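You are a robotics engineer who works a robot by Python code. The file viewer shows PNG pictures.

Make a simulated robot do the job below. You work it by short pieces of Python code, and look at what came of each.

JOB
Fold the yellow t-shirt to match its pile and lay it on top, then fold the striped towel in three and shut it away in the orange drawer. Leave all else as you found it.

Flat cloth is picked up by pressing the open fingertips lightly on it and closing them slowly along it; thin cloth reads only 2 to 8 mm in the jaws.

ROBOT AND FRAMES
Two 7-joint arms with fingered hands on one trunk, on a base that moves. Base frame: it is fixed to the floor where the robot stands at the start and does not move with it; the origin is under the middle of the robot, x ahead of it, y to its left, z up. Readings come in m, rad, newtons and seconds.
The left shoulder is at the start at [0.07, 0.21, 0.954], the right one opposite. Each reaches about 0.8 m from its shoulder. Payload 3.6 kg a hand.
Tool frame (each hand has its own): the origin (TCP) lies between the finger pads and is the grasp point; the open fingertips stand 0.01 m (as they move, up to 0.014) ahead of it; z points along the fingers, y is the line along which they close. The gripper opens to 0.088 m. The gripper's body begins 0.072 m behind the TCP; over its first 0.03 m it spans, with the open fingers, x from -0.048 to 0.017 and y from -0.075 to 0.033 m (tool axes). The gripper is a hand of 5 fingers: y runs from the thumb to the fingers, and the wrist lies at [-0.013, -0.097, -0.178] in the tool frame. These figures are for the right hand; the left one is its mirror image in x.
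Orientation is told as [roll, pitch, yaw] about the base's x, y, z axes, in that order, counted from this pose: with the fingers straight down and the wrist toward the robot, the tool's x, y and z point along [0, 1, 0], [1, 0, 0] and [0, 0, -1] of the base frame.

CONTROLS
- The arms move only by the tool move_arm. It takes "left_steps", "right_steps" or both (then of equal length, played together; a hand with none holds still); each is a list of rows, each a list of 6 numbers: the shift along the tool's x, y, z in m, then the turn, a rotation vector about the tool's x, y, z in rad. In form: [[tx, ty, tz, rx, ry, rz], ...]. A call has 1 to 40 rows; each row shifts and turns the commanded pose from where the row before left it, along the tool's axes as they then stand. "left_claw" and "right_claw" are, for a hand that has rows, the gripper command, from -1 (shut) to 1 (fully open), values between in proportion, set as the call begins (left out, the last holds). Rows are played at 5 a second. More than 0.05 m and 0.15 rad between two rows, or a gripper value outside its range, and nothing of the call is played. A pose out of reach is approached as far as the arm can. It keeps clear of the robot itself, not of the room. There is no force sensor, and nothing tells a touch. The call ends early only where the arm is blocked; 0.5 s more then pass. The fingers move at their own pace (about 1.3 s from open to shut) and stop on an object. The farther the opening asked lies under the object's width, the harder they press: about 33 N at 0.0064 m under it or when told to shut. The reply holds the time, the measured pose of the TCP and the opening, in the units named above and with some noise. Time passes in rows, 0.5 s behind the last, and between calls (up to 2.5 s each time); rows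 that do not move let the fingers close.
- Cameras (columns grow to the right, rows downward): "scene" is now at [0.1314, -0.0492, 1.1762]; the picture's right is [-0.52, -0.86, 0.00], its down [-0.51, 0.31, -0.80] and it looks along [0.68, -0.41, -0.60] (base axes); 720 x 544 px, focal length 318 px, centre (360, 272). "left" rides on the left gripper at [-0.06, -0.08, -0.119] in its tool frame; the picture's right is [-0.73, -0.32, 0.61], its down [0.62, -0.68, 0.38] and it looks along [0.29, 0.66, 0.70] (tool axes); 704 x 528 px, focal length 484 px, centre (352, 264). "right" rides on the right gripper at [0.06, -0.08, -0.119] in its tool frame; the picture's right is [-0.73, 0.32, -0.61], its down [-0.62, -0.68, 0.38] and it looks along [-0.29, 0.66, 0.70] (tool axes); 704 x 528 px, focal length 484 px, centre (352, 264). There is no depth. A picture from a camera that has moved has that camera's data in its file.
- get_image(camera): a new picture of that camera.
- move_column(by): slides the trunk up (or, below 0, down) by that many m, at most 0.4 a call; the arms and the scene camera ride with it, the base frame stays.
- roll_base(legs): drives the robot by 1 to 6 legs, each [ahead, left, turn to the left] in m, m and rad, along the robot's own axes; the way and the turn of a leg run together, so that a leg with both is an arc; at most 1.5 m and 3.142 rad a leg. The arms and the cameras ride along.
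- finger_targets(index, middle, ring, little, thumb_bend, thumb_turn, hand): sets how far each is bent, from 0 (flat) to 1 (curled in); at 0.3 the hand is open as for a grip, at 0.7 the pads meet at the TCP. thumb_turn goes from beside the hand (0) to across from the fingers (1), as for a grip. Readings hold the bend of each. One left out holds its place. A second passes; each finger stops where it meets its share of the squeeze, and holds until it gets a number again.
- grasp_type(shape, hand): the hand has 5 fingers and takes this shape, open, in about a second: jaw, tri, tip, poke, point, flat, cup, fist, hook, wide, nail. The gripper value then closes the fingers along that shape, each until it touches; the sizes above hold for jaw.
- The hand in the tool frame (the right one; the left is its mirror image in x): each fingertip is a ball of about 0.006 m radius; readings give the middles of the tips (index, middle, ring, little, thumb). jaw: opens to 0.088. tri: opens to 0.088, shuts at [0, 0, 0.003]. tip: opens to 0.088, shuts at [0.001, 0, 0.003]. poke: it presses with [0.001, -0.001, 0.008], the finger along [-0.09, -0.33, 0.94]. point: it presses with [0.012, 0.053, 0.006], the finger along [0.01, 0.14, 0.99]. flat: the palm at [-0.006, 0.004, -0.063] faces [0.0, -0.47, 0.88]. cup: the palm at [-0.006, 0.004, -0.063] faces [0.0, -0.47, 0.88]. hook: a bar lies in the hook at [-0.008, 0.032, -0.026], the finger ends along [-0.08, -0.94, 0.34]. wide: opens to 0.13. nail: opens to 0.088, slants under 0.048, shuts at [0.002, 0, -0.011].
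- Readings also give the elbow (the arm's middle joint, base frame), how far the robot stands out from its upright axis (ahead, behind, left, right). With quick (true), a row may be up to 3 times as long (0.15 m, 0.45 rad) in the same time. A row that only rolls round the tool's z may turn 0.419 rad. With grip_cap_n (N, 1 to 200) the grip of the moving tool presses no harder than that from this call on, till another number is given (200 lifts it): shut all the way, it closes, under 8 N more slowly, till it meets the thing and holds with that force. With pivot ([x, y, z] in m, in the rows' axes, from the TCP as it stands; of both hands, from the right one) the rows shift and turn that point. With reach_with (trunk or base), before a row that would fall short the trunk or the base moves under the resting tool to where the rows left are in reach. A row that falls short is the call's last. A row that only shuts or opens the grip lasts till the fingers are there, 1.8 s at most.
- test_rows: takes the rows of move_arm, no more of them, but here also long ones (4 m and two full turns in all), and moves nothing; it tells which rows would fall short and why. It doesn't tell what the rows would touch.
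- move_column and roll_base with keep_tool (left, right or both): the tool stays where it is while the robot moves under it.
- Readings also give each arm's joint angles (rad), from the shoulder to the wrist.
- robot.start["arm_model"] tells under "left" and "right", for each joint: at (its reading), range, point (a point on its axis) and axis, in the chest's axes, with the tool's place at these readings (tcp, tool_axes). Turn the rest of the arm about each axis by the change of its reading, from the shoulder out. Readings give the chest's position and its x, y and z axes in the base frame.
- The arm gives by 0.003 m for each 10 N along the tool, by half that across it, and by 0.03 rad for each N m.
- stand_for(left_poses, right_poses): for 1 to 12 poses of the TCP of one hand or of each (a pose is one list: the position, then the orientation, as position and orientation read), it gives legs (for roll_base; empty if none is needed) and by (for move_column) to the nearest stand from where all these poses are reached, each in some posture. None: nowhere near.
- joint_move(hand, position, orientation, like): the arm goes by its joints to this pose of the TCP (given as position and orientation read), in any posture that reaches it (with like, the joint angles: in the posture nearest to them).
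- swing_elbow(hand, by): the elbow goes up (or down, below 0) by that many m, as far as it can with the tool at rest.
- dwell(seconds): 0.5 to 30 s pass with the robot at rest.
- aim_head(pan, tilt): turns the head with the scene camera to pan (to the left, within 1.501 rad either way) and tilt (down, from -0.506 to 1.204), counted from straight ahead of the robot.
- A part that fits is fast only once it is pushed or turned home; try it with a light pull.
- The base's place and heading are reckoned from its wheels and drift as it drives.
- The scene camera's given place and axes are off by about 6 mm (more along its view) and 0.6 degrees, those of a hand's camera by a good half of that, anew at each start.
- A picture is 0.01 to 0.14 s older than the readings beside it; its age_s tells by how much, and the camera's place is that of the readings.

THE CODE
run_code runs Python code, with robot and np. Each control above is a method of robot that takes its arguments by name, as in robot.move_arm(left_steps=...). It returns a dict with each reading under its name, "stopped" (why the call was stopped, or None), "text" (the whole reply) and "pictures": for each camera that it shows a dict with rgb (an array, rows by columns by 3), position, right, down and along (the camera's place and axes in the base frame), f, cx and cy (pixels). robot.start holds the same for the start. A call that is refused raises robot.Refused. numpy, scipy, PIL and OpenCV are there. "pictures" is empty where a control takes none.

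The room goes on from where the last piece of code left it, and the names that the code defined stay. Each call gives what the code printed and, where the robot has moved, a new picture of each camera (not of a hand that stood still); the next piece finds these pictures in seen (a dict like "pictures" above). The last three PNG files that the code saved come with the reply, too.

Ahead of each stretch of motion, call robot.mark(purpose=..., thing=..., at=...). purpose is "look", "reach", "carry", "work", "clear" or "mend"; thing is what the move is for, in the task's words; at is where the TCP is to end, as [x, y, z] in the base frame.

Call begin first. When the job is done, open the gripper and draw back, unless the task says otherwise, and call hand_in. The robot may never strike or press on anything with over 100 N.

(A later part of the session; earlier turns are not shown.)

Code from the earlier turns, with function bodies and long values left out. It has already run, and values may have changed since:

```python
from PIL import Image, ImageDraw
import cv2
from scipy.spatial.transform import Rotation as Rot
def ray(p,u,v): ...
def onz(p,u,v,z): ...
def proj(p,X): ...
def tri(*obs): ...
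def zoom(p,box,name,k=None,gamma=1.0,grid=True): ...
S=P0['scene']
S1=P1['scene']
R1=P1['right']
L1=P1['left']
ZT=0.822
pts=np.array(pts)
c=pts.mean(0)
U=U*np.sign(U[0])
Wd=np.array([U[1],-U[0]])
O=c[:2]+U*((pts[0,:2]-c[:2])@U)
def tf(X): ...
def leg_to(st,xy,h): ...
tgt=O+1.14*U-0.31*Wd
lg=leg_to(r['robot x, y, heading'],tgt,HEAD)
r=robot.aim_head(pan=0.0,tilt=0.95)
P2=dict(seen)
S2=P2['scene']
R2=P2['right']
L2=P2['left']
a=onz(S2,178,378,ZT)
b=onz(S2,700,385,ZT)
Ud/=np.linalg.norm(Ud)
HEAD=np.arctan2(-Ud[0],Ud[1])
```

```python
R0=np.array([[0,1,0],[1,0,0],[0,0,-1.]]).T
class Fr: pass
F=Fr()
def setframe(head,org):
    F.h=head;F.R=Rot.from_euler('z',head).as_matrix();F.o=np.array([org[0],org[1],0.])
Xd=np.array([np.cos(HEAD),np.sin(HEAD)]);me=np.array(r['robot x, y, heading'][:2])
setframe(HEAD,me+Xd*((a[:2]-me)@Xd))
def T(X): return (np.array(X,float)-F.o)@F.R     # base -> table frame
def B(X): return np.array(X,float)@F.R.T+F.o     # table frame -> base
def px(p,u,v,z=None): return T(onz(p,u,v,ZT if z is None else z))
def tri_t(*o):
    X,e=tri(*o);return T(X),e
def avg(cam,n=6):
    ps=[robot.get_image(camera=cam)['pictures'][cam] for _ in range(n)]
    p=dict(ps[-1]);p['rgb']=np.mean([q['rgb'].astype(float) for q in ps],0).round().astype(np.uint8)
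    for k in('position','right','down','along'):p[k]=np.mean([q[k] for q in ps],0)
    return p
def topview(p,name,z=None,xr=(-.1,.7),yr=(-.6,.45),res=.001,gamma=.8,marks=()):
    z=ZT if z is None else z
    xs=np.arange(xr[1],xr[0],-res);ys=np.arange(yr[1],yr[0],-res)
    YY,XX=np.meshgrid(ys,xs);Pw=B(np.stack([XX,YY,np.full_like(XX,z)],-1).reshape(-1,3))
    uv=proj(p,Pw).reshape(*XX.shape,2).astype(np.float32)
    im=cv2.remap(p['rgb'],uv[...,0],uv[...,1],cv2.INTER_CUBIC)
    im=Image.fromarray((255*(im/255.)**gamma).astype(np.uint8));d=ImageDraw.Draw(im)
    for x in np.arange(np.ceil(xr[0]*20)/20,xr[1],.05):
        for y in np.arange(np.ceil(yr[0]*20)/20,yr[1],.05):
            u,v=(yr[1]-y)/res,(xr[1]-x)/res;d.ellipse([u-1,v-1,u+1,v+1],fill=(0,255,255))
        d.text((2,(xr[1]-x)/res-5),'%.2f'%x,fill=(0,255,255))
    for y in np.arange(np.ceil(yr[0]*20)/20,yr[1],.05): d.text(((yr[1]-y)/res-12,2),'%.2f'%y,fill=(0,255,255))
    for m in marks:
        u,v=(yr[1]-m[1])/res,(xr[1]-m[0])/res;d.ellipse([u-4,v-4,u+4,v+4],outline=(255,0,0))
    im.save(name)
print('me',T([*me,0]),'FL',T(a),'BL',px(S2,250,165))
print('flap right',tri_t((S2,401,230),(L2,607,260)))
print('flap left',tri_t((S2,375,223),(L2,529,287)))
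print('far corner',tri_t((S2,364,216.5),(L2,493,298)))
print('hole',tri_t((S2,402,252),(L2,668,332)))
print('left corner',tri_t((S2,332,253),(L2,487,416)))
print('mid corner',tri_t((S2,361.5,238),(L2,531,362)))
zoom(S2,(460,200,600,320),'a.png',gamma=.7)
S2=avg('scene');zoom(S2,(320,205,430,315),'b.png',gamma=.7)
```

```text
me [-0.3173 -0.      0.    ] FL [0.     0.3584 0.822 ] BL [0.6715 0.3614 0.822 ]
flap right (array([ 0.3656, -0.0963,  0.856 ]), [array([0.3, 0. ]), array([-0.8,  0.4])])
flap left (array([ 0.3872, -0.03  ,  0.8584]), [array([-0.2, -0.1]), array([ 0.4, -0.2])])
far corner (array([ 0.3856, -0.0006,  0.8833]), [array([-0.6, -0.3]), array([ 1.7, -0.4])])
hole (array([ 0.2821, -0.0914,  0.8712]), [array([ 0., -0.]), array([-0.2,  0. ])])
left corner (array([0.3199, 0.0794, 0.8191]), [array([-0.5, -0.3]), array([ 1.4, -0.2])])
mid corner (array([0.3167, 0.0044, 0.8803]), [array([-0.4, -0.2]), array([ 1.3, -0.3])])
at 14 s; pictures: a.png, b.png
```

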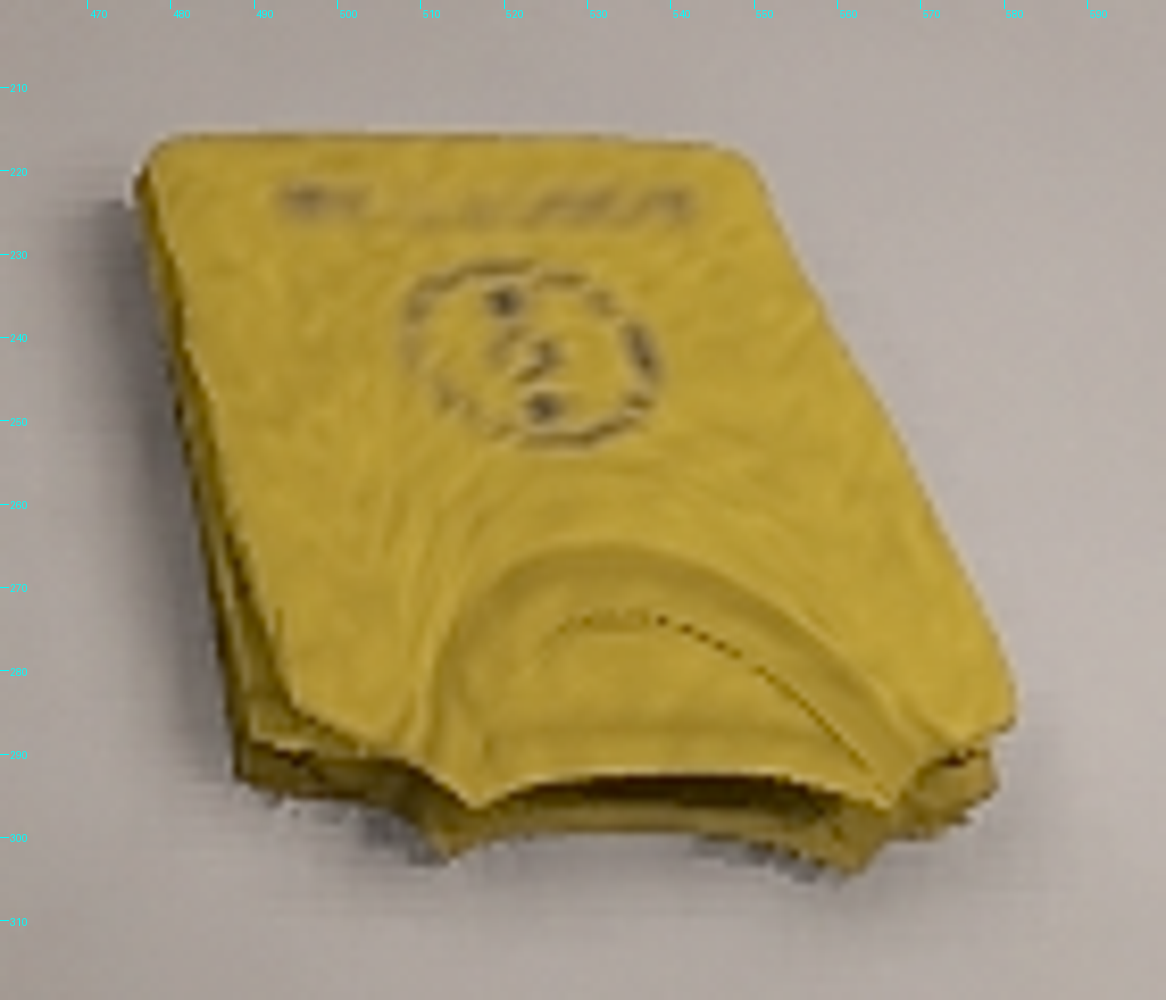

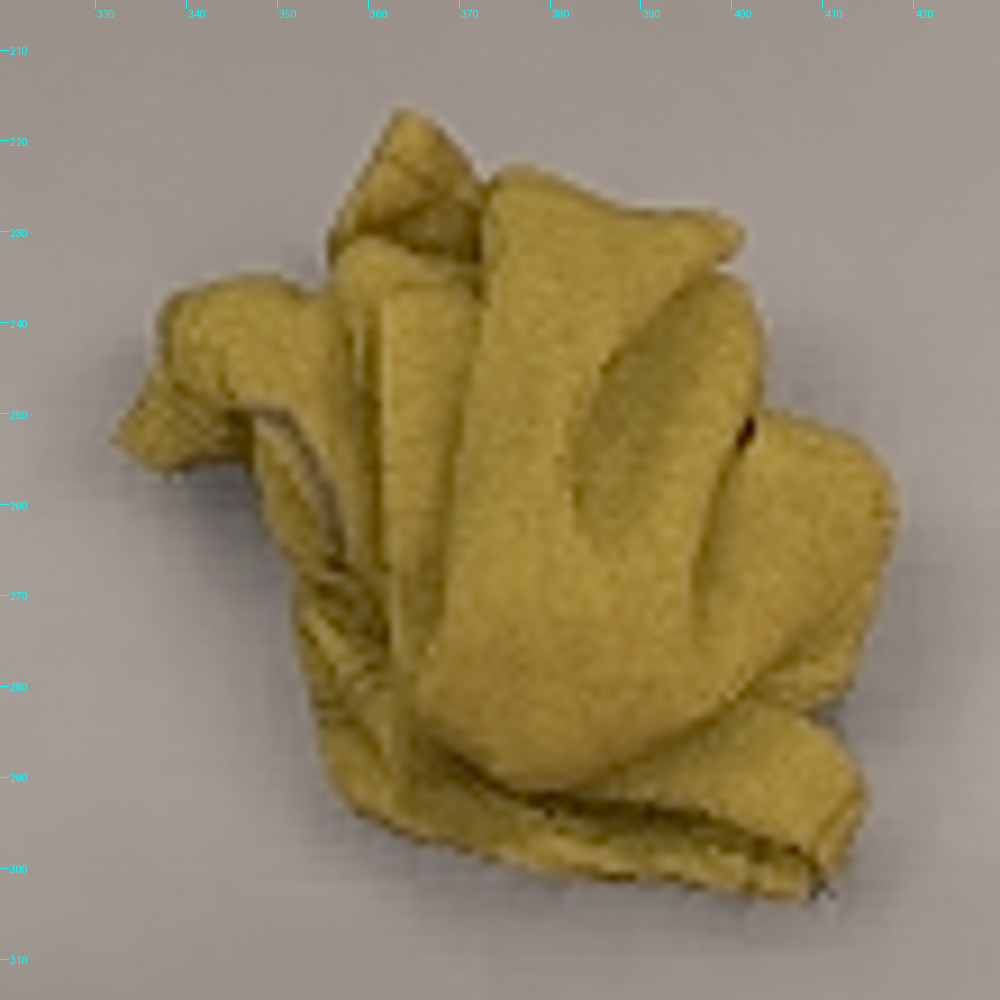

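```python
from scipy.interpolate import PchipInterpolator
from scipy.spatial.transform import Slerp
def ori(yaw=0,pitch=0,roll=0,tx=0,ty=0):
    "tool rotation in the table frame; tx,ty: extra tilt about the tool's own x,y"
    return Rot.from_euler('xyz',[roll,pitch,yaw]).as_matrix()@R0@Rot.from_rotvec([tx,ty,0]).as_matrix()
LAST={'r':r}
def meas(h,rr=None):
    rr=rr or LAST['r']
    return T(rr[h+'_position']),F.R.T@Rot.from_euler('xyz',rr[h+'_orientation']).as_matrix()@R0
def rpy(Rm): return Rot.from_matrix(Rm@R0.T).as_euler('xyz')
CMD={h:meas(h) for h in('left','right')}
def resync(hs=('left','right')):
    for h in hs:CMD[h]=meas(h)
def plan(L=None,R=None,step=.04,rstep=.12,ns=None,smooth=True):
    W={h:w for h,w in(('left',L),('right',R)) if w}
    n=len(next(iter(W.values())))
    K={}
    for h,w in W.items():
        ps=[CMD[h][0]];Rs=[CMD[h][1]]
        for q in w:
            if q is None: ps.append(ps[-1]);Rs.append(Rs[-1]);continue
            if len(q)==2: ps.append(np.array(q[0],float));Rs.append(Rs[-1] if q[1] is None else q[1])
            else: ps.append(np.array(q,float));Rs.append(Rs[-1])
        K[h]=(np.array(ps),Rot.from_matrix(np.array(Rs)))
    steps=step if hasattr(step,'__len__') else [step]*n
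    if ns is None:
        ns=[max(1,*[int(np.ceil(max(np.linalg.norm(p[i+1]-p[i])/steps[i],(Q[i].inv()*Q[i+1]).magnitude()/rstep)-1e-6)) for p,Q in K.values()]) for i in range(n)]
    ns=list(ns)
    while True:
        t=np.r_[0,np.cumsum(ns)];tt=np.arange(t[-1]+1);out={};bad=None
        for h,(p,Q) in K.items():
            Pp=PchipInterpolator(t,p)(tt) if(smooth and n>1) else np.stack([np.interp(tt,t,p[:,k]) for k in range(3)],1)
            Qq=Slerp(t,Q)(tt);Ms=Qq.as_matrix()
            rows=[np.r_[Ms[i].T@(Pp[i+1]-Pp[i]),(Qq[i].inv()*Qq[i+1]).as_rotvec()] for i in range(len(tt)-1)]
            out[h]=(np.array(rows),Pp,Ms)
            d=np.linalg.norm(out[h][0][:,:3],axis=1)
            if d.max()>LIM[0]: bad=int(np.searchsorted(t,d.argmax(),side='right')-1)
        if bad is None:return out
        ns[bad]+=1
LIM=[.0495]
def show(rr=None):
    rr=rr or LAST['r']
    for h in('left','right'):
        p,Q=meas(h,rr);print(h,'pos',p,'err',p-CMD[h][0],'rpy',rpy(Q).round(2),'w',rr[h+'_gripper_width'],'q',np.round(rr[h+'_joint angles'],2),'elb',T(rr[h+'_elbow']).round(2))
    print('t',rr['t'],'stopped',rr['stopped'],'chest',T(rr['chest position']))
    ex=[l for l in rr['text'].split('\n') if not any(l.startswith(k) for k in('t:','left_','right_','trunk travel','robot x','stands out','chest','head pan'))]
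    if ex:print(ex)
def test(L=None,R=None,**k):
    o=plan(L,R,**k);rr=robot.test_rows(**{h+'_steps':v[0].tolist() for h,v in o.items()});print(len(next(iter(o.values()))[0]),'rows:',rr['text'])
def go(L=None,R=None,lc=None,rc=None,extra={},quiet=False,**k):
    o=plan(L,R,**k);N=len(next(iter(o.values()))[0])
    for i in range(0,N,40):
        kw={h+'_steps':v[0][i:i+40].tolist() for h,v in o.items()}
        if lc is not None:kw['left_claw']=lc
        if rc is not None:kw['right_claw']=rc
        rr=robot.move_arm(**kw,**extra);LAST['r']=rr
        for h,v in o.items():j=min(i+40,N);CMD[h]=(v[1][j],v[2][j])
        if rr['stopped'] or 'short' in rr['text']:
            show();print('!! ended early');resync(list(o));return False
    if not quiet:show()
    return True
def claw(w): return float(np.clip(w/0.088*2-1,-1,1))
def mark(purpose,thing,p): robot.mark(purpose=purpose,thing=thing,at=[round(float(v),3) for v in B(p)])
show()
print('pile', tri_t((S2,516,296),(R2,118,383)),tri_t((S2,566,296),(R2,218,444)),tri_t((S2,494,284),(R2,98,327)),tri_t((S2,581,286),(R2,268,440)),tri_t((S2,520,235.5),(R2,257,280)))
print('pile low',tri_t((S2,513,302),(R2,111,392)),tri_t((S2,562,304),(R2,205,455)))
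print('pile far',px(S2,477,216.5,.862),px(S2,550,217.5,.862))
Lw=[((0.24,0.18,1.0),ori(-.9))];Rw=[((0.34,-0.10,0.97),ori(.4))]
test(Lw,Rw)
test(R=Rw+[(0.36,-.085,.85)])
```

```text
left pos [0.2323 0.0012 1.1751] err [0. 0. 0.] rpy [0.   0.   0.01] w 0.0878 q [ 1.91  0.34 -1.67  1.68  1.26 -1.41  1.38] elb [0.03 0.29 1.35]
right pos [ 0.1177 -0.3587  1.1945] err [0. 0. 0.] rpy [0.   0.   0.01] w 0.0876 q [ 0.97  1.56 -0.52  2.17 -1.7   1.41 -2.52] elb [-0.21 -0.52  1.26]
t 13.7 stopped None chest [-0.3136 -0.0016  1.2529]
pile (array([ 0.1792, -0.3368,  0.8491]), [array([0., 0.]), array([ 0. , -0.1])]) (array([ 0.1817, -0.4459,  0.8488]), [array([-0.4, -0.4]), array([0. , 1.2])]) (array([ 0.2071, -0.2929,  0.8546]), [array([-0.2, -0.2]), array([-0.1,  0.6])]) (array([ 0.213 , -0.4931,  0.843 ]), [array([-0.8, -0.7]), array([0.1, 2. ])]) (array([ 0.348 , -0.3872,  0.8604]), [array([-0.2, -0.4]), array([-0.3,  0.8])])
pile low (array([ 0.1764, -0.3383,  0.8271]), [array([0.1, 0.2]), array([ 0.1, -0.6])]) (array([ 0.1742, -0.4466,  0.826 ]), [array([-0.2, -0.2]), array([0. , 0.5])])
pile far [ 0.4098 -0.2935  0.862 ] [ 0.4085 -0.4804  0.862 ]
11 rows: every row is in reach
left fingertips at the last pose, as now bent (base frame): [[1.522, 0.184, 0.998], [1.536, 0.18, 0.997], [1.55, 0.178, 1.0], [1.563, 0.177, 1.016], [1.547, 0.28, 0.999]]
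right fingertips at the last pose, as now bent (base frame): [[1.433, -0.043, 0.969], [1.428, -0.055, 0.968], [1.421, -0.068, 0.971], [1.414, -0.079, 0.987], [1.342, -0.002, 0.97]]
16 rows: every row is in reach
right fingertips at the last pose, as now bent (base frame): [[1.458, -0.048, 0.849], [1.452, -0.061, 0.848], [1.446, -0.073, 0.851], [1.438, -0.084, 0.867], [1.367, -0.008, 0.85]]
at 14 s; pictures: scene
```

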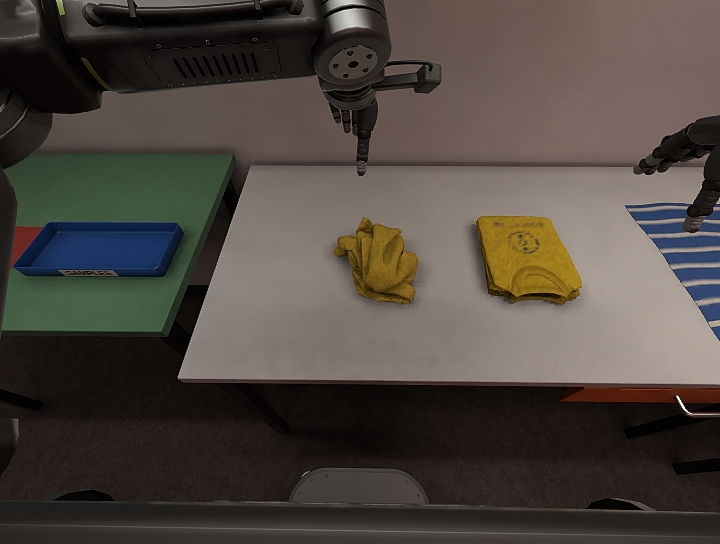

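```python
mark("reach","yellow t-shirt",Rw[0][0])
go(Lw,Rw,rc=claw(.06),lc=claw(.06))
P3={c:avg(c,4) for c in('scene','left','right')}
```

```text
left pos [0.2402 0.1809 1.    ] err [0.0002 0.0009 0.    ] rpy [-0.   0.  -0.9] w 0.0618 q [ 1.54  0.91 -1.76  1.66  1.68 -0.72 -0.23] elb [-0.04  0.44  1.24]
right pos [ 0.3402 -0.0995  0.9702] err [0.0002 0.0005 0.0002] rpy [-0.   0.   0.4] w 0.062 q [ 1.2   0.5  -1.29  1.31 -2.17  0.98 -2.69] elb [ 0.02 -0.33  1.16]
t 16.5 stopped None chest [-0.3131 -0.001   1.2521]
["left joints allow a turn about the tool's z of: [1.047, -2.618]", "right joints allow a turn about the tool's z of: [1.745, -0.175]"]
at 16 s; pictures: scene, right, left
```

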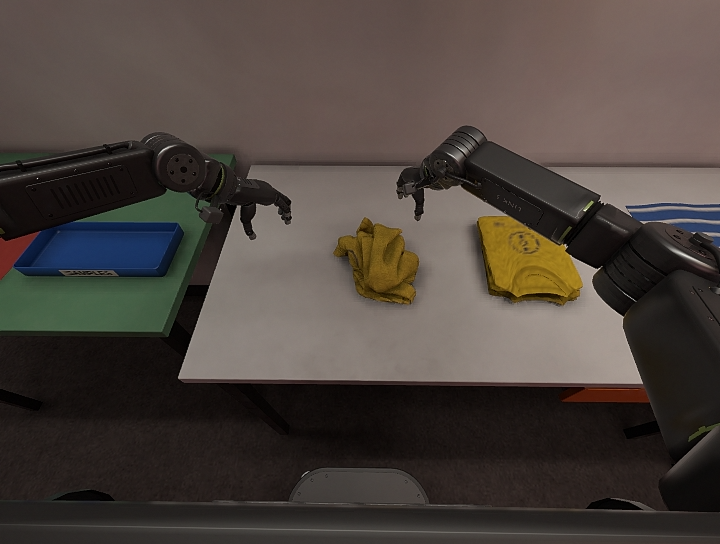

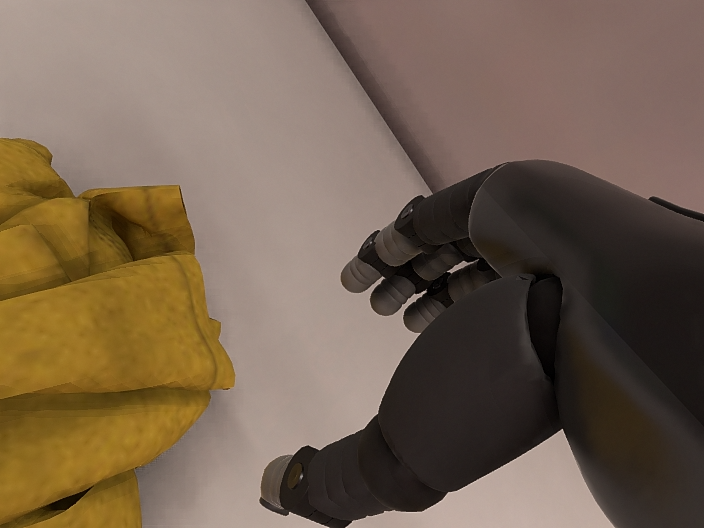

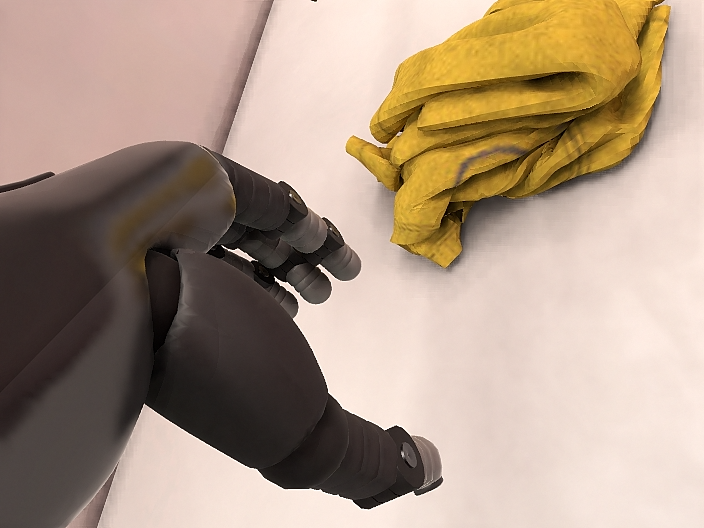

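```python
zoom(P3['left'],(330,0,690,280),'a.png',gamma=1)
zoom(P3['right'],(0,120,280,528),'b.png',gamma=.7)
print('flap right',tri_t((S2,401,230),(L2,607,260),(P3['right'],235,385)))
print('far corner',tri_t((S2,364,216.5),(L2,493,298),(P3['right'],180,185),(P3['left'],348,143)))
print('left corner',tri_t((S2,332,253),(L2,487,416),(P3['left'],446,268)))
print(LAST['r']['right_fingertips'])
```

```text
flap right (array([ 0.3637, -0.0968,  0.8579]), [array([0.6, 0.1]), array([0.5, 0.8]), array([ 0.4, -3.4])])
far corner (array([ 0.3762, -0.0023,  0.8954]), [array([ 0.1, -1.1]), array([3.1, 1.7]), array([ 0.6, -1.7]), array([0.2, 1.8])])
left corner (array([0.3161, 0.0774, 0.8262]), [array([-0. , -0.9]), array([2., 1.]), array([0.3, 1.6])])
[[0.0049, 0.0368, 0.0042], [-0.0084, 0.0354, 0.0033], [-0.0229, 0.0369, -0.0003], [-0.036, 0.0385, -0.012], [0.0004, -0.0366, 0.0031]]
at 16 s; pictures: a.png, b.png
```

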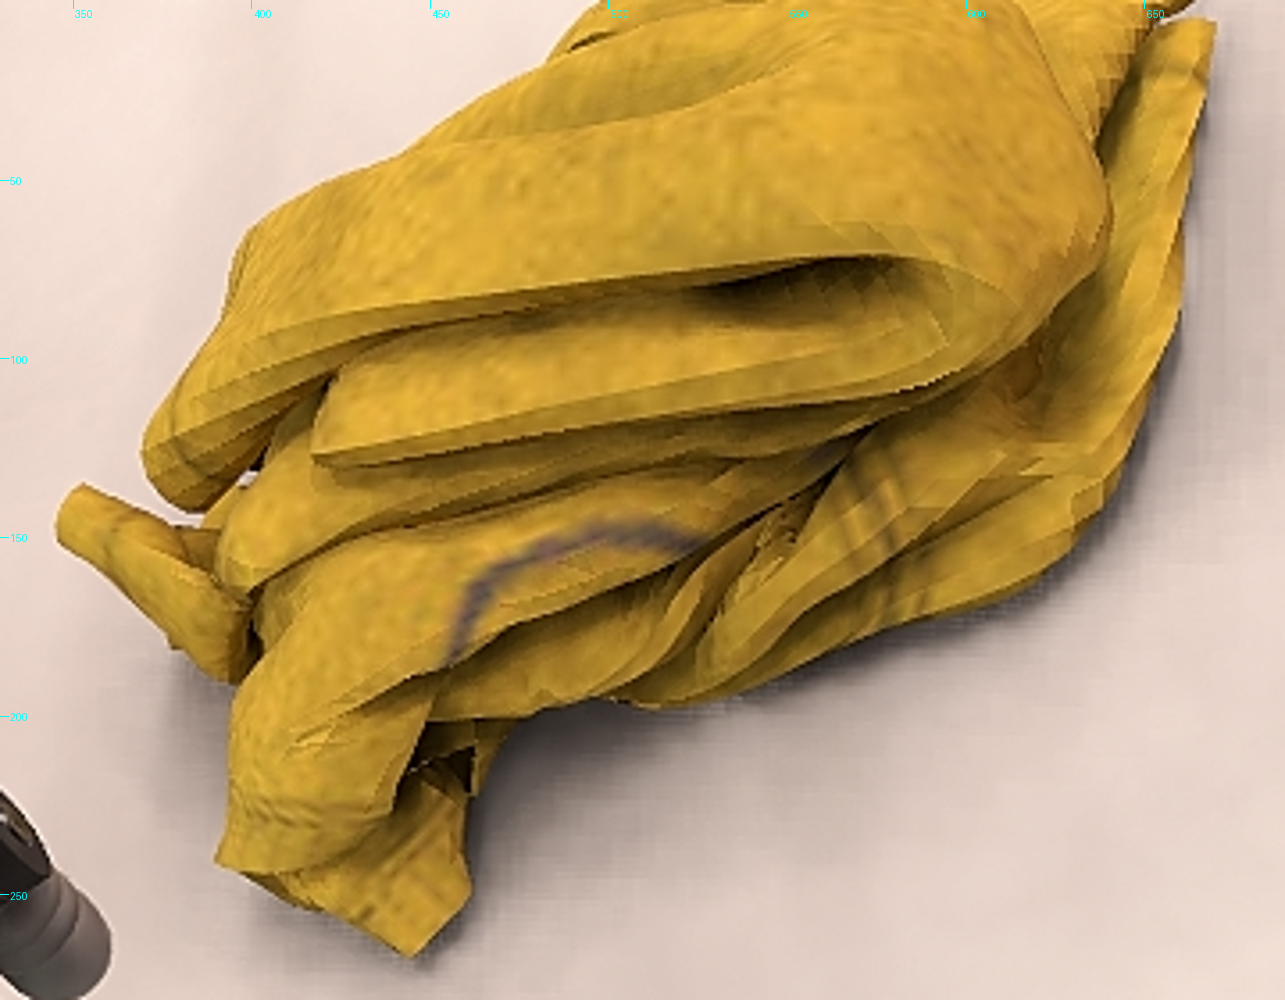

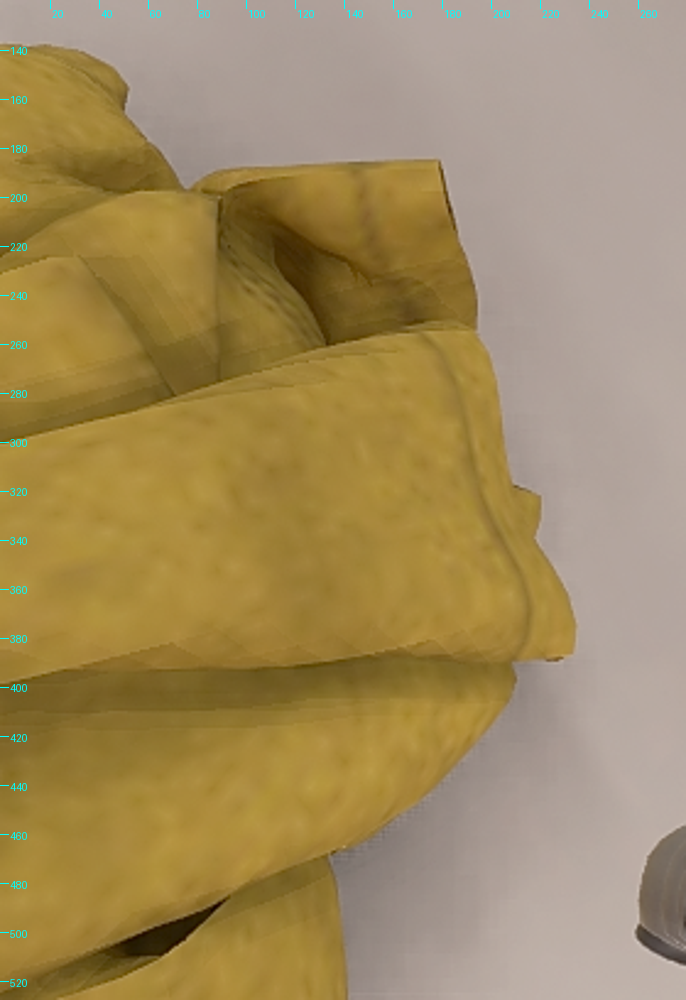

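```python
from scipy.optimize import least_squares
AM=robot.start['arm_model']
def fk(h,q,full=False):
    m=AM[h];Rc=np.eye(3);tc=np.zeros(3);pts=[]
    for i in range(7):
        ax=np.array(m['axis'][i]);ax=ax/np.linalg.norm(ax);p=np.array(m['point'][i]);pts.append(Rc@p+tc)
        Ri=Rot.from_rotvec(ax*(q[i]-m['at'][i])).as_matrix();tc=Rc@(p-Ri@p)+tc;Rc=Rc@Ri
    P=Rc@np.array(m['tcp'])+tc;Q=Rc@np.array(m['tool_axes']).T
    return (P,Q,np.array(pts)) if full else (P,Q)
def chest(rr=None):
    rr=rr or LAST['r'];return T(rr['chest position']),F.R.T@np.array(rr['chest axes']).T
def ik(h,p,Q,q0,ch=None,wq=.002):
    c,C=ch or chest();rg=np.array(AM[h]['range']);q0=np.clip(q0,rg[:,0]+.021,rg[:,1]-.021)
    def f(q):
        P,R_=fk(h,q);return np.r_[c+C@P-p,.2*Rot.from_matrix((C@R_).T@Q).as_rotvec(),wq*(q-q0)]
    s_=least_squares(f,q0,bounds=(rg[:,0]+.02,rg[:,1]-.02));return s_.x,np.linalg.norm(s_.fun[:6])
c,C=chest()
for h in('left','right'):
    P,Q=fk(h,LAST['r'][h+'_joint angles']);print(h,c+C@P,meas(h)[0])
q=np.array(LAST['r']['right_joint angles']);qf=q.copy();qf[4]+=np.pi;qf[5]*=-1;qf[6]+=np.pi
for nm,qq in(('now',q),('flip',qf)):
  print(nm)
  for p,Q in[((.37,0,.88),ori(0)),((.37,0,.88),ori(.6)),((.37,0,.88),ori(1.2)),((.2,-.1,1.3),ori(.4,-1.)),((.2,-.15,1.3),ori(0,-1.)),((.05,-.18,.84),ori(0)),((.05,-.18,.84),ori(1.)),((.25,-.2,.84),ori(1.57)),((.25,-.2,.84),ori(-.8))]:
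    x,e=ik('right',np.array(p),Q,qq);print(p,rpy(Q).round(1),x.round(2),round(e,3))
print('tab base',tri_t((P3['right'],78,195),(P3['left'],393,188),(L2,505,345),(S2,356,232)))
print('tab hem',tri_t((P3['right'],194,252),(L2,526,288)))
print('tab line',tri_t((P3['right'],146,186),(L2,497,312),(P3['left'],362,158)))
print('second fold',tri_t((P3['right'],88,200),(L2,508,339),(P3['left'],392,157)))
```

```text
left [0.239  0.1807 0.9997] [0.2402 0.1809 1.    ]
right [ 0.338  -0.0988  0.9716] [ 0.3402 -0.0995  0.9702]
now
(0.37, 0, 0.88) [0. 0. 0.] [ 1.15 -0.02 -1.39  0.65 -2.48  0.89 -2.22] 0.0
(0.37, 0, 0.88) [0.  0.  0.6] [ 1.33  0.08 -1.9   0.7  -1.59  0.51 -2.98] 0.009
(0.37, 0, 0.88) [0.  0.  1.2] [ 1.56  0.11 -2.41  1.05 -1.57  0.09 -2.98] 0.077
(0.2, -0.1, 1.3) [-0.  -1.   0.4] [ 0.99  0.85 -0.65  2.41 -2.81  1.07 -2.2 ] 0.0
(0.2, -0.15, 1.3) [ 0. -1.  0.] [ 2.72  0.65 -2.54  2.46 -2.84  1.32 -0.9 ] 0.004
(0.05, -0.18, 0.84) [0. 0. 0.] [ 1.6   0.66 -2.55  2.24 -2.84  1.17 -0.96] 0.023
(0.05, -0.18, 0.84) [0. 0. 1.] [ 0.88  1.19 -1.64  2.1  -2.31  0.48 -2.98] 0.0
(0.25, -0.2, 0.84) [0.  0.  1.6] [ 1.43  0.47 -2.55  0.87 -2.84 -0.89 -2.21] 0.038
(0.25, -0.2, 0.84) [ 0.   0.  -0.8] [ 1.15  0.57 -1.71  1.47 -2.55  1.39 -1.16] 0.0
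flip
(0.37, 0, 0.88) [0. 0. 0.] [ 1.15 -0.02 -1.39  0.65  0.66 -0.89  0.92] 0.0
(0.37, 0, 0.88) [0.  0.  0.6] [ 1.14  0.01 -1.23  0.54  1.14 -0.72 -0.12] 0.0
(0.37, 0, 0.88) [0.  0.  1.2] [ 1.18 -0.1  -0.89  0.2   1.41 -0.91 -1.19] 0.023
(0.2, -0.1, 1.3) [-0.  -1.   0.4] [ 0.99  0.85 -0.65  2.41  0.34 -1.07  0.94] 0.0
(0.2, -0.15, 1.3) [ 0. -1.  0.] [ 2.42  0.89 -2.21  2.47  0.24 -1.39  1.92] 0.001
(0.05, -0.18, 0.84) [0. 0. 0.] [ 0.52  1.03 -1.37  2.27  0.05 -1.24  1.46] 0.0
(0.05, -0.18, 0.84) [0. 0. 1.] [ 0.84  1.19 -1.6   2.1   0.84 -0.49  0.14] 0.0
(0.25, -0.2, 0.84) [0.  0.  1.6] [ 0.88  0.53 -0.93  0.9   1.63 -1.27 -1.49] 0.0
(0.25, -0.2, 0.84) [ 0.   0.  -0.8] [ 1.15  0.57 -1.71  1.47  0.6  -1.39  1.98] 0.0
tab base (array([0.3505, 0.0198, 0.8617]), [array([ 8. , -1.1]), array([ 1.7, -2.3]), array([0.2, 0.9]), array([-1. ,  0.5])])
tab hem (array([ 0.3923, -0.0255,  0.8481]), [array([ 2.7, -0.3]), array([0.3, 1.4])])
tab line (array([0.3686, 0.0053, 0.8853]), [array([ 4.9, -1.1]), array([1.1, 2.4]), array([-0.2,  0.1])])
second fold (array([0.3422, 0.0094, 0.8825]), [array([ 3.3, -3.5]), array([2.8, 1.6]), array([-0.9,  0.5])])
at 16 s; pictures: none, as the robot has not moved
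```

```python
pg=np.array([.365,-.01,.97]);Qg=ori(.7)
x,e=ik('right',pg,Qg,qf);print(x,e)
for s_ in np.linspace(0,1,11):
    P,Q,pts=fk('right',q+(x-q)*s_,True);print((c+C@P), c+C@(P+Q@[.06,-.08,-.119]), c+C@pts[5])
def jmove(h,p,Q,like=None):
    kw={} if like is None else {'like':[float(v) for v in like]}
    rr=robot.joint_move(hand=h,position=B(p).tolist(),orientation=rpy(F.R@Q).tolist(),**kw);LAST['r']=rr;CMD[h]=(np.array(p,float),Q);show()
    if np.linalg.norm(meas(h)[0]-CMD[h][0])>.004:resync([h])
```

```text
[ 1.2389  0.1874 -1.2284  0.8762  1.1877 -0.9198 -0.0688] 5.891425020916539e-05
[ 0.338  -0.0988  0.9716] [ 0.2408 -0.074   1.0904] [ 0.2532 -0.1473  1.1494]
[ 0.3278 -0.0217  1.0007] [ 0.2565 -0.0473  1.1364] [ 0.2593 -0.1413  1.1496]
[0.333  0.0314 1.0557] [ 0.2854 -0.0477  1.1807] [ 0.2651 -0.1351  1.1497]
[0.3573 0.0517 1.1171] [ 0.3218 -0.0713  1.2052] [ 0.2706 -0.1288  1.1497]
[0.3963 0.0401 1.1634] [ 0.3546 -0.1052  1.1996] [ 0.2757 -0.1225  1.1496]
[0.4392 0.0071 1.1787] [ 0.3725 -0.1328  1.1661] [ 0.2805 -0.116   1.1495]
[ 0.472  -0.0314  1.1582] [ 0.3691 -0.1411  1.1189] [ 0.2849 -0.1094  1.1493]
[ 0.4831 -0.0591  1.1094] [ 0.3465 -0.1258  1.0771] [ 0.289  -0.1027  1.1491]
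[ 0.4667 -0.0651  1.049 ] [ 0.3138 -0.0921  1.0562] [ 0.2927 -0.0959  1.1487]
[ 0.4245 -0.0469  0.9971] [ 0.2833 -0.0516  1.0619] [ 0.296  -0.0891  1.1483]
[ 0.365 -0.01   0.97 ] [ 0.2651 -0.0156  1.089 ] [ 0.299  -0.0821  1.1478]
at 16 s; pictures: none, as the robot has not moved
```

```python
mark("reach","yellow t-shirt",pg)
jmove('right',pg,Qg,x)
go(R=[(.376,-.001,.925)],rc=claw(.035),step=.025)
P4={c:avg(c,3) for c in('scene','left','right')}
print(LAST['r']['right_fingertips'])
```

```text
left pos [0.2417 0.182  0.9987] err [ 0.0017  0.002  -0.0013] rpy [-0.01  0.   -0.9 ] w 0.0618 q [ 1.54  0.91 -1.76  1.66  1.68 -0.72 -0.23] elb [-0.04  0.44  1.24]
right pos [ 0.366  -0.0086  0.9694] err [ 0.001   0.0014 -0.0006] rpy [0.  0.  0.7] w 0.0621 q [ 1.22  0.18 -1.18  0.89  1.14 -0.94 -0.06] elb [ 0.04 -0.23  1.16]
t 20.1 stopped None chest [-0.3122  0.0006  1.2528]
left pos [0.2417 0.1818 0.9987] err [ 0.0017  0.0018 -0.0013] rpy [-0.01  0.   -0.9 ] w 0.0618 q [ 1.54  0.91 -1.76  1.66  1.68 -0.72 -0.23] elb [-0.04  0.44  1.24]
right pos [ 0.3771 -0.001   0.9249] err [ 0.0011  0.     -0.0001] rpy [-0.   0.   0.7] w 0.0343 q [ 1.18  0.07 -1.16  0.65  1.16 -0.84 -0.22] elb [ 0.04 -0.2   1.15]
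t 21.9 stopped None chest [-0.3122  0.0005  1.2528]
["right joints allow a turn about the tool's z of: [1.222, 0.0]"]
[[0.0045, 0.023, 0.003], [-0.0095, 0.0233, 0.0036], [-0.0228, 0.0241, -0.0004], [-0.0361, 0.0261, -0.0104], [0.0006, -0.0241, 0.0024]]
at 22 s; pictures: scene, right
```

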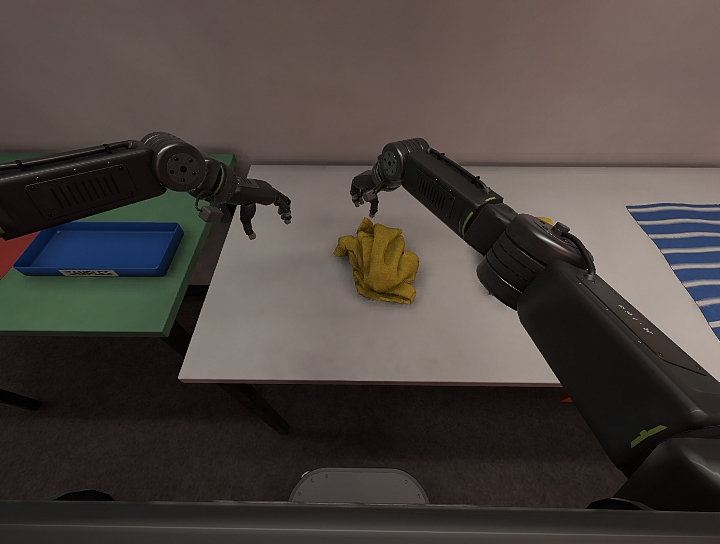

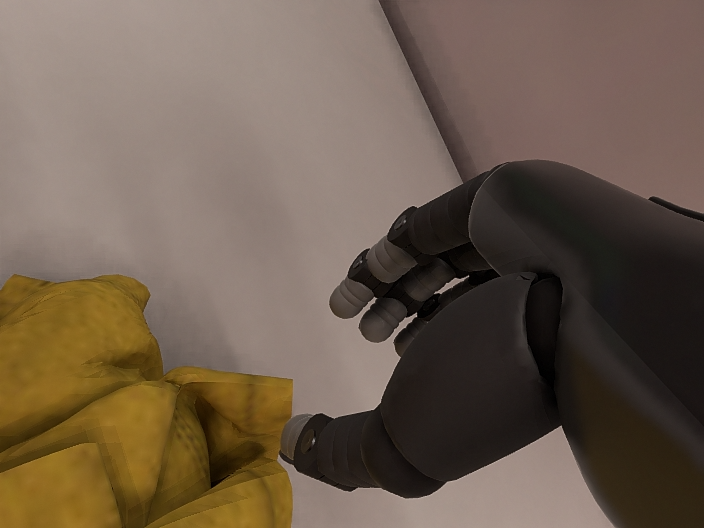

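```python
print(tri_t((P4['right'],292,379),(P4['left'],351,138)))
print(tri_t((P4['right'],292,379),(P3['right'],180,185),(P4['left'],351,138)))
print(tri_t((P4['right'],251,375),(P3['right'],146,186),(P4['left'],364,152)))
zoom(P4['left'],(260,20,460,220),'a.png')
```

```text
(array([ 0.3699, -0.0014,  0.9029]), [array([-0.4,  0.3]), array([-0.2,  0. ])])
(array([ 0.3722, -0.0032,  0.9001]), [array([2.3, 5. ]), array([-1.9, -2.7]), array([0.1, 0.9])])
(array([0.3638, 0.0045, 0.8902]), [array([2.3, 1. ]), array([ 0.1, -2.1]), array([1.6, 0.2])])
at 22 s; pictures: a.png
```

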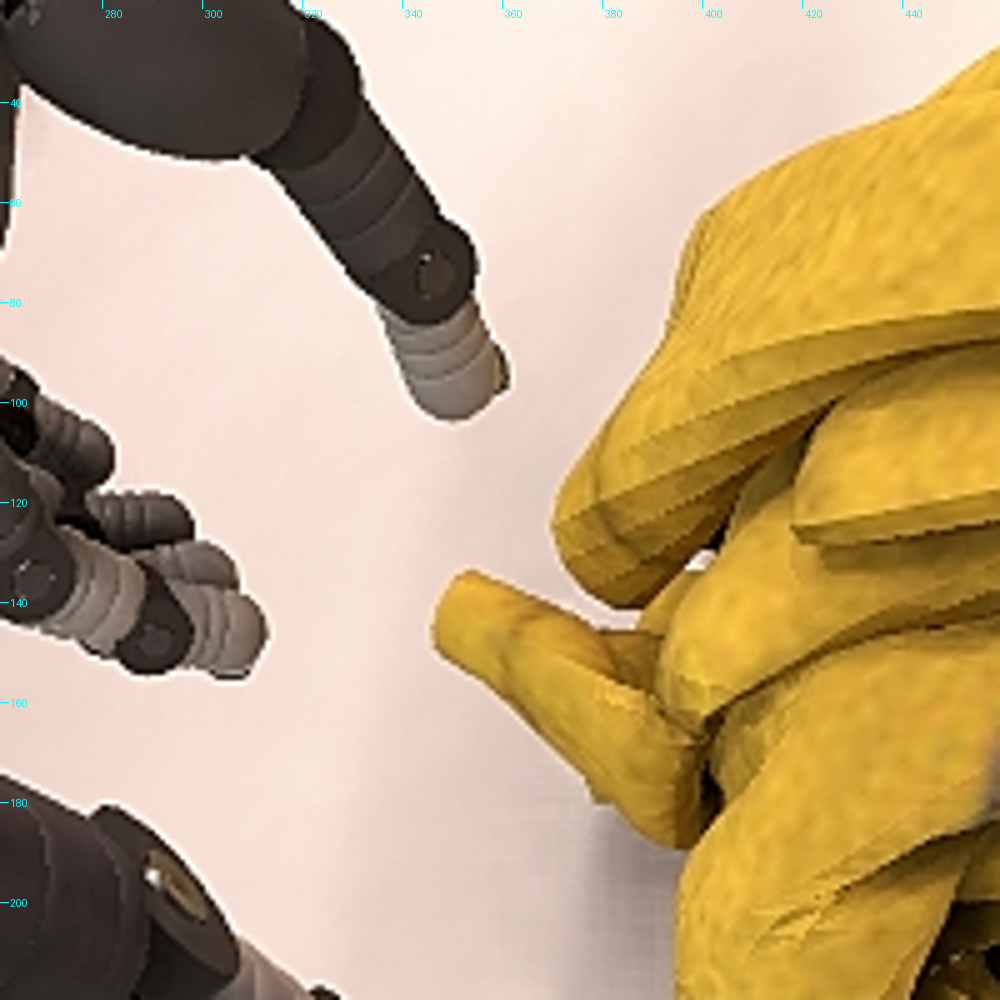

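```python
def grip(lc=None,rc=None,n=1,**ex):
    kw={}
    if lc is not None:kw.update(left_steps=[[0]*6]*n,left_claw=lc)
    if rc is not None:kw.update(right_steps=[[0]*6]*n,right_claw=rc)
    LAST['r']=robot.move_arm(**kw,**ex);show()
mark("reach","yellow t-shirt",(.376,.002,.876))
go(R=[(.376,.002,.876)],step=.025)
grip(rc=-1)
print(LAST['r']['right_fingertips'])
zoom(robot.get_image(camera='right')['pictures']['right'],(150,200,500,528),'a.png',gamma=.7)
Rw=[((.34,-.01,1.02),ori(.65,-.25)),((.22,-.05,1.33),ori(.6,-.9))]
test(R=Rw)
```

```text
left pos [0.2415 0.1825 0.9989] err [ 0.0015  0.0025 -0.0011] rpy [-0.01  0.   -0.9 ] w 0.0618 q [ 1.54  0.91 -1.76  1.66  1.68 -0.72 -0.23] elb [-0.04  0.44  1.24]
right pos [0.3765 0.0022 0.8769] err [0.0005 0.0002 0.0009] rpy [0.  0.  0.7] w 0.0339 q [ 1.26 -0.15 -1.94  0.15  2.22 -0.64 -0.61] elb [ 0.03 -0.13  1.15]
t 23.9 stopped None chest [-0.3133  0.002   1.251 ]
["right joints allow a turn about the tool's z of: [0.0, 0.0]"]
left pos [0.2418 0.1821 0.9986] err [ 0.0018  0.0021 -0.0014] rpy [-0.01  0.   -0.9 ] w 0.0618 q [ 1.54  0.91 -1.76  1.66  1.68 -0.72 -0.23] elb [-0.04  0.44  1.24]
right pos [0.3768 0.0019 0.8766] err [ 0.0008 -0.0001  0.0006] rpy [0.  0.  0.7] w 0.0002 q [ 1.26 -0.15 -1.94  0.15  2.22 -0.63 -0.61] elb [ 0.03 -0.13  1.15]
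t 25.3 stopped None chest [-0.3132  0.001   1.2524]
["right joints allow a turn about the tool's z of: [0.0, 0.0]"]
[[0.0046, 0.005, 0.0046], [-0.009, 0.0043, 0.0045], [-0.0227, 0.0051, 0.001], [-0.0362, 0.0061, -0.0101], [0.0002, -0.0063, 0.0042]]
13 rows: every row is in reach
right fingertips at the last pose, as now bent (base frame): [[1.354, 0.1, 1.331], [1.35, 0.087, 1.33], [1.342, 0.075, 1.329], [1.33, 0.065, 1.336], [1.347, 0.096, 1.324]]
at 26 s; pictures: scene, right, a.png
```

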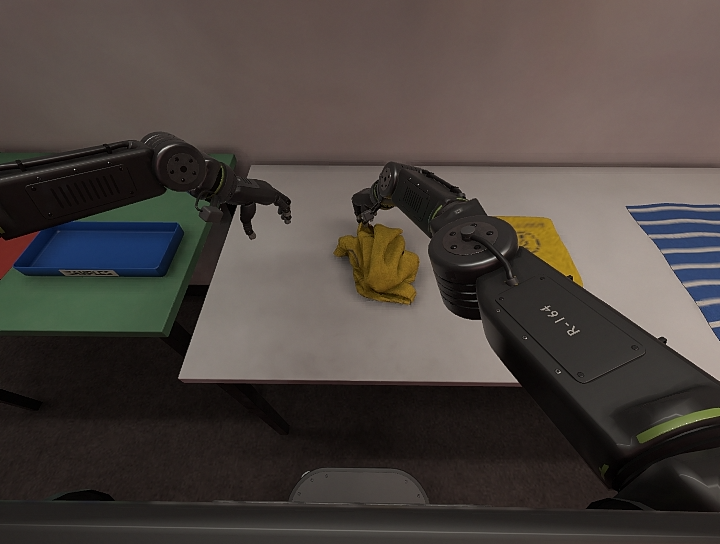

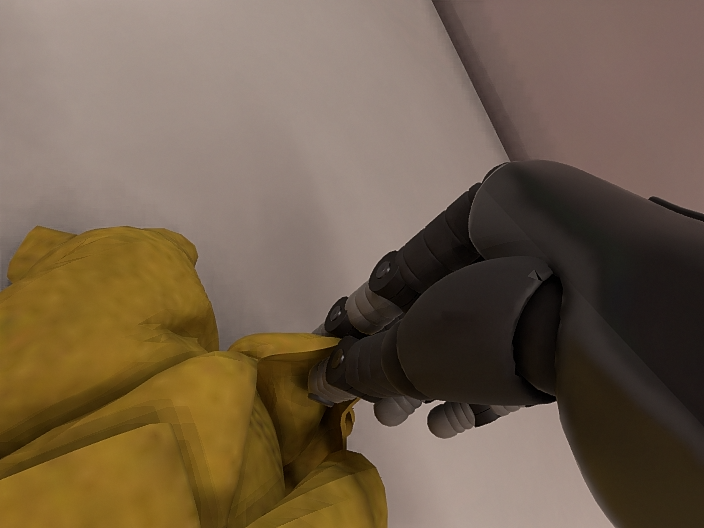

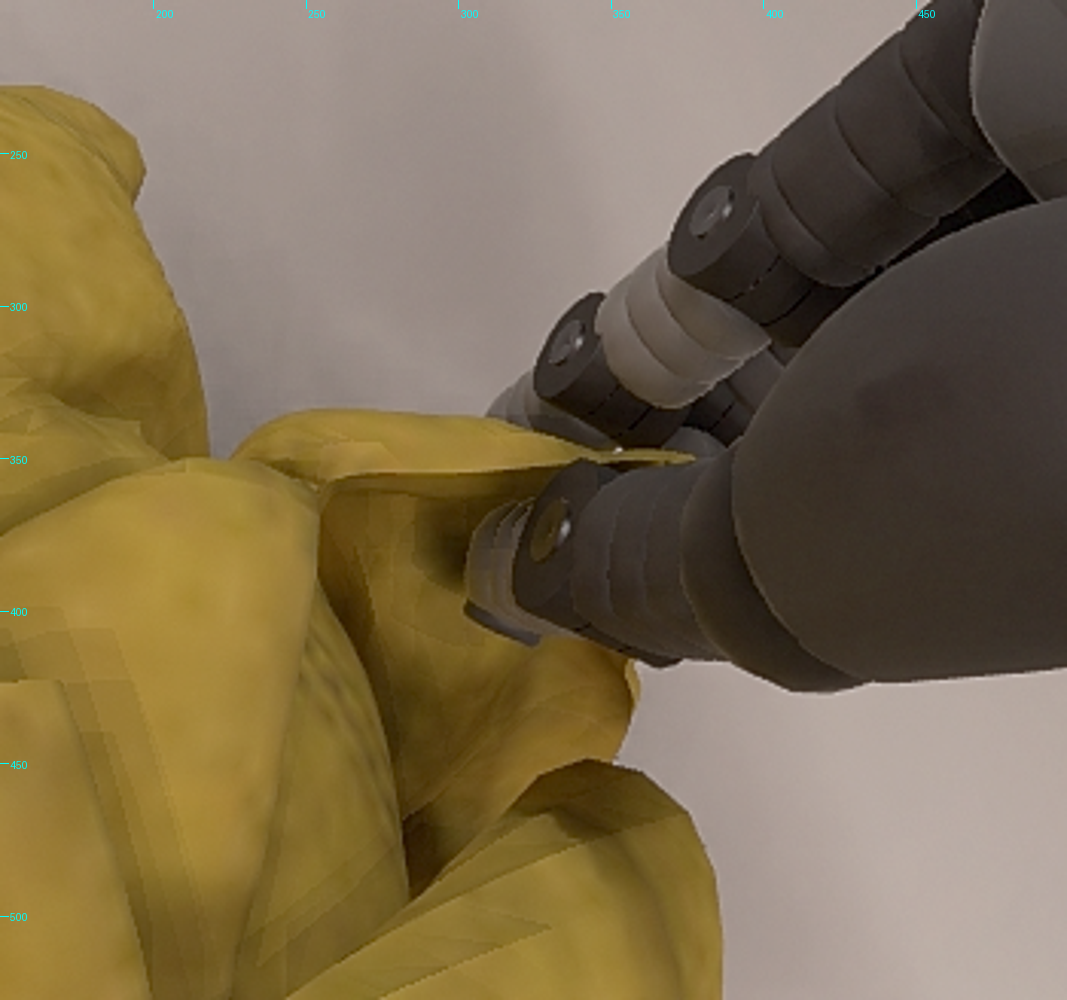

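```python
Rw=[((.36,-.005,.98),ori(.68,-.15)),((.26,-.04,1.33),ori(.6,-.9))]
mark("work","yellow t-shirt",Rw[-1][0])
go(R=Rw,step=[.02,.035])
P5={c:avg(c,2) for c in('scene','left')}
```

```text
left pos [0.2418 0.1812 0.9986] err [ 0.0018  0.0012 -0.0014] rpy [-0.01  0.   -0.9 ] w 0.0618 q [ 1.54  0.9  -1.76  1.66  1.68 -0.72 -0.24] elb [-0.04  0.44  1.24]
right pos [ 0.2607 -0.0397  1.3301] err [0.0007 0.0003 0.0001] rpy [ 0.  -0.9  0.6] w 0.0002 q [ 1.81  0.86 -1.47  2.03  0.56 -0.64  1.24] elb [-0.03 -0.42  1.31]
t 30.3 stopped None chest [-0.3121 -0.0011  1.2534]
["right joints allow a turn about the tool's z of: [2.967, -5.76]"]
at 31 s; pictures: scene, right
```

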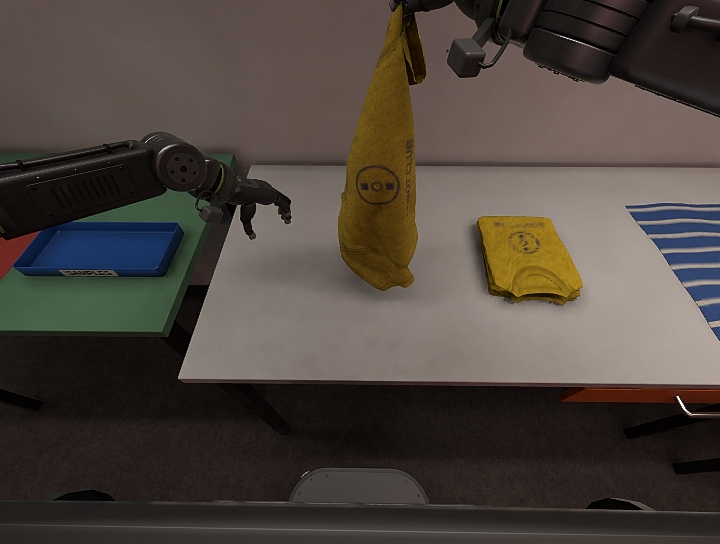

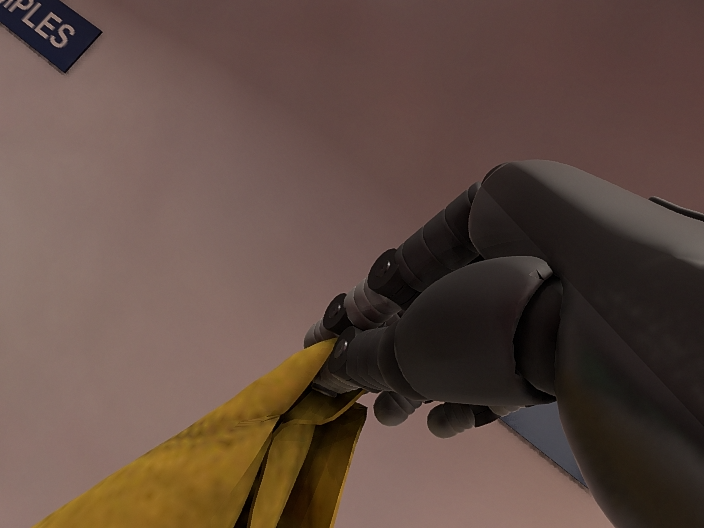

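```python
P5={c:avg(c,5) for c in('scene','left')}
zoom(P5['scene'],(300,0,460,150),'a.png',gamma=.6)
zoom(P5['scene'],(300,140,460,310),'b.png',gamma=.6)
Image.fromarray(P5['left']['rgb']).save('c.png')
```

```text
at 34 s; pictures: a.png, b.png, c.png
```

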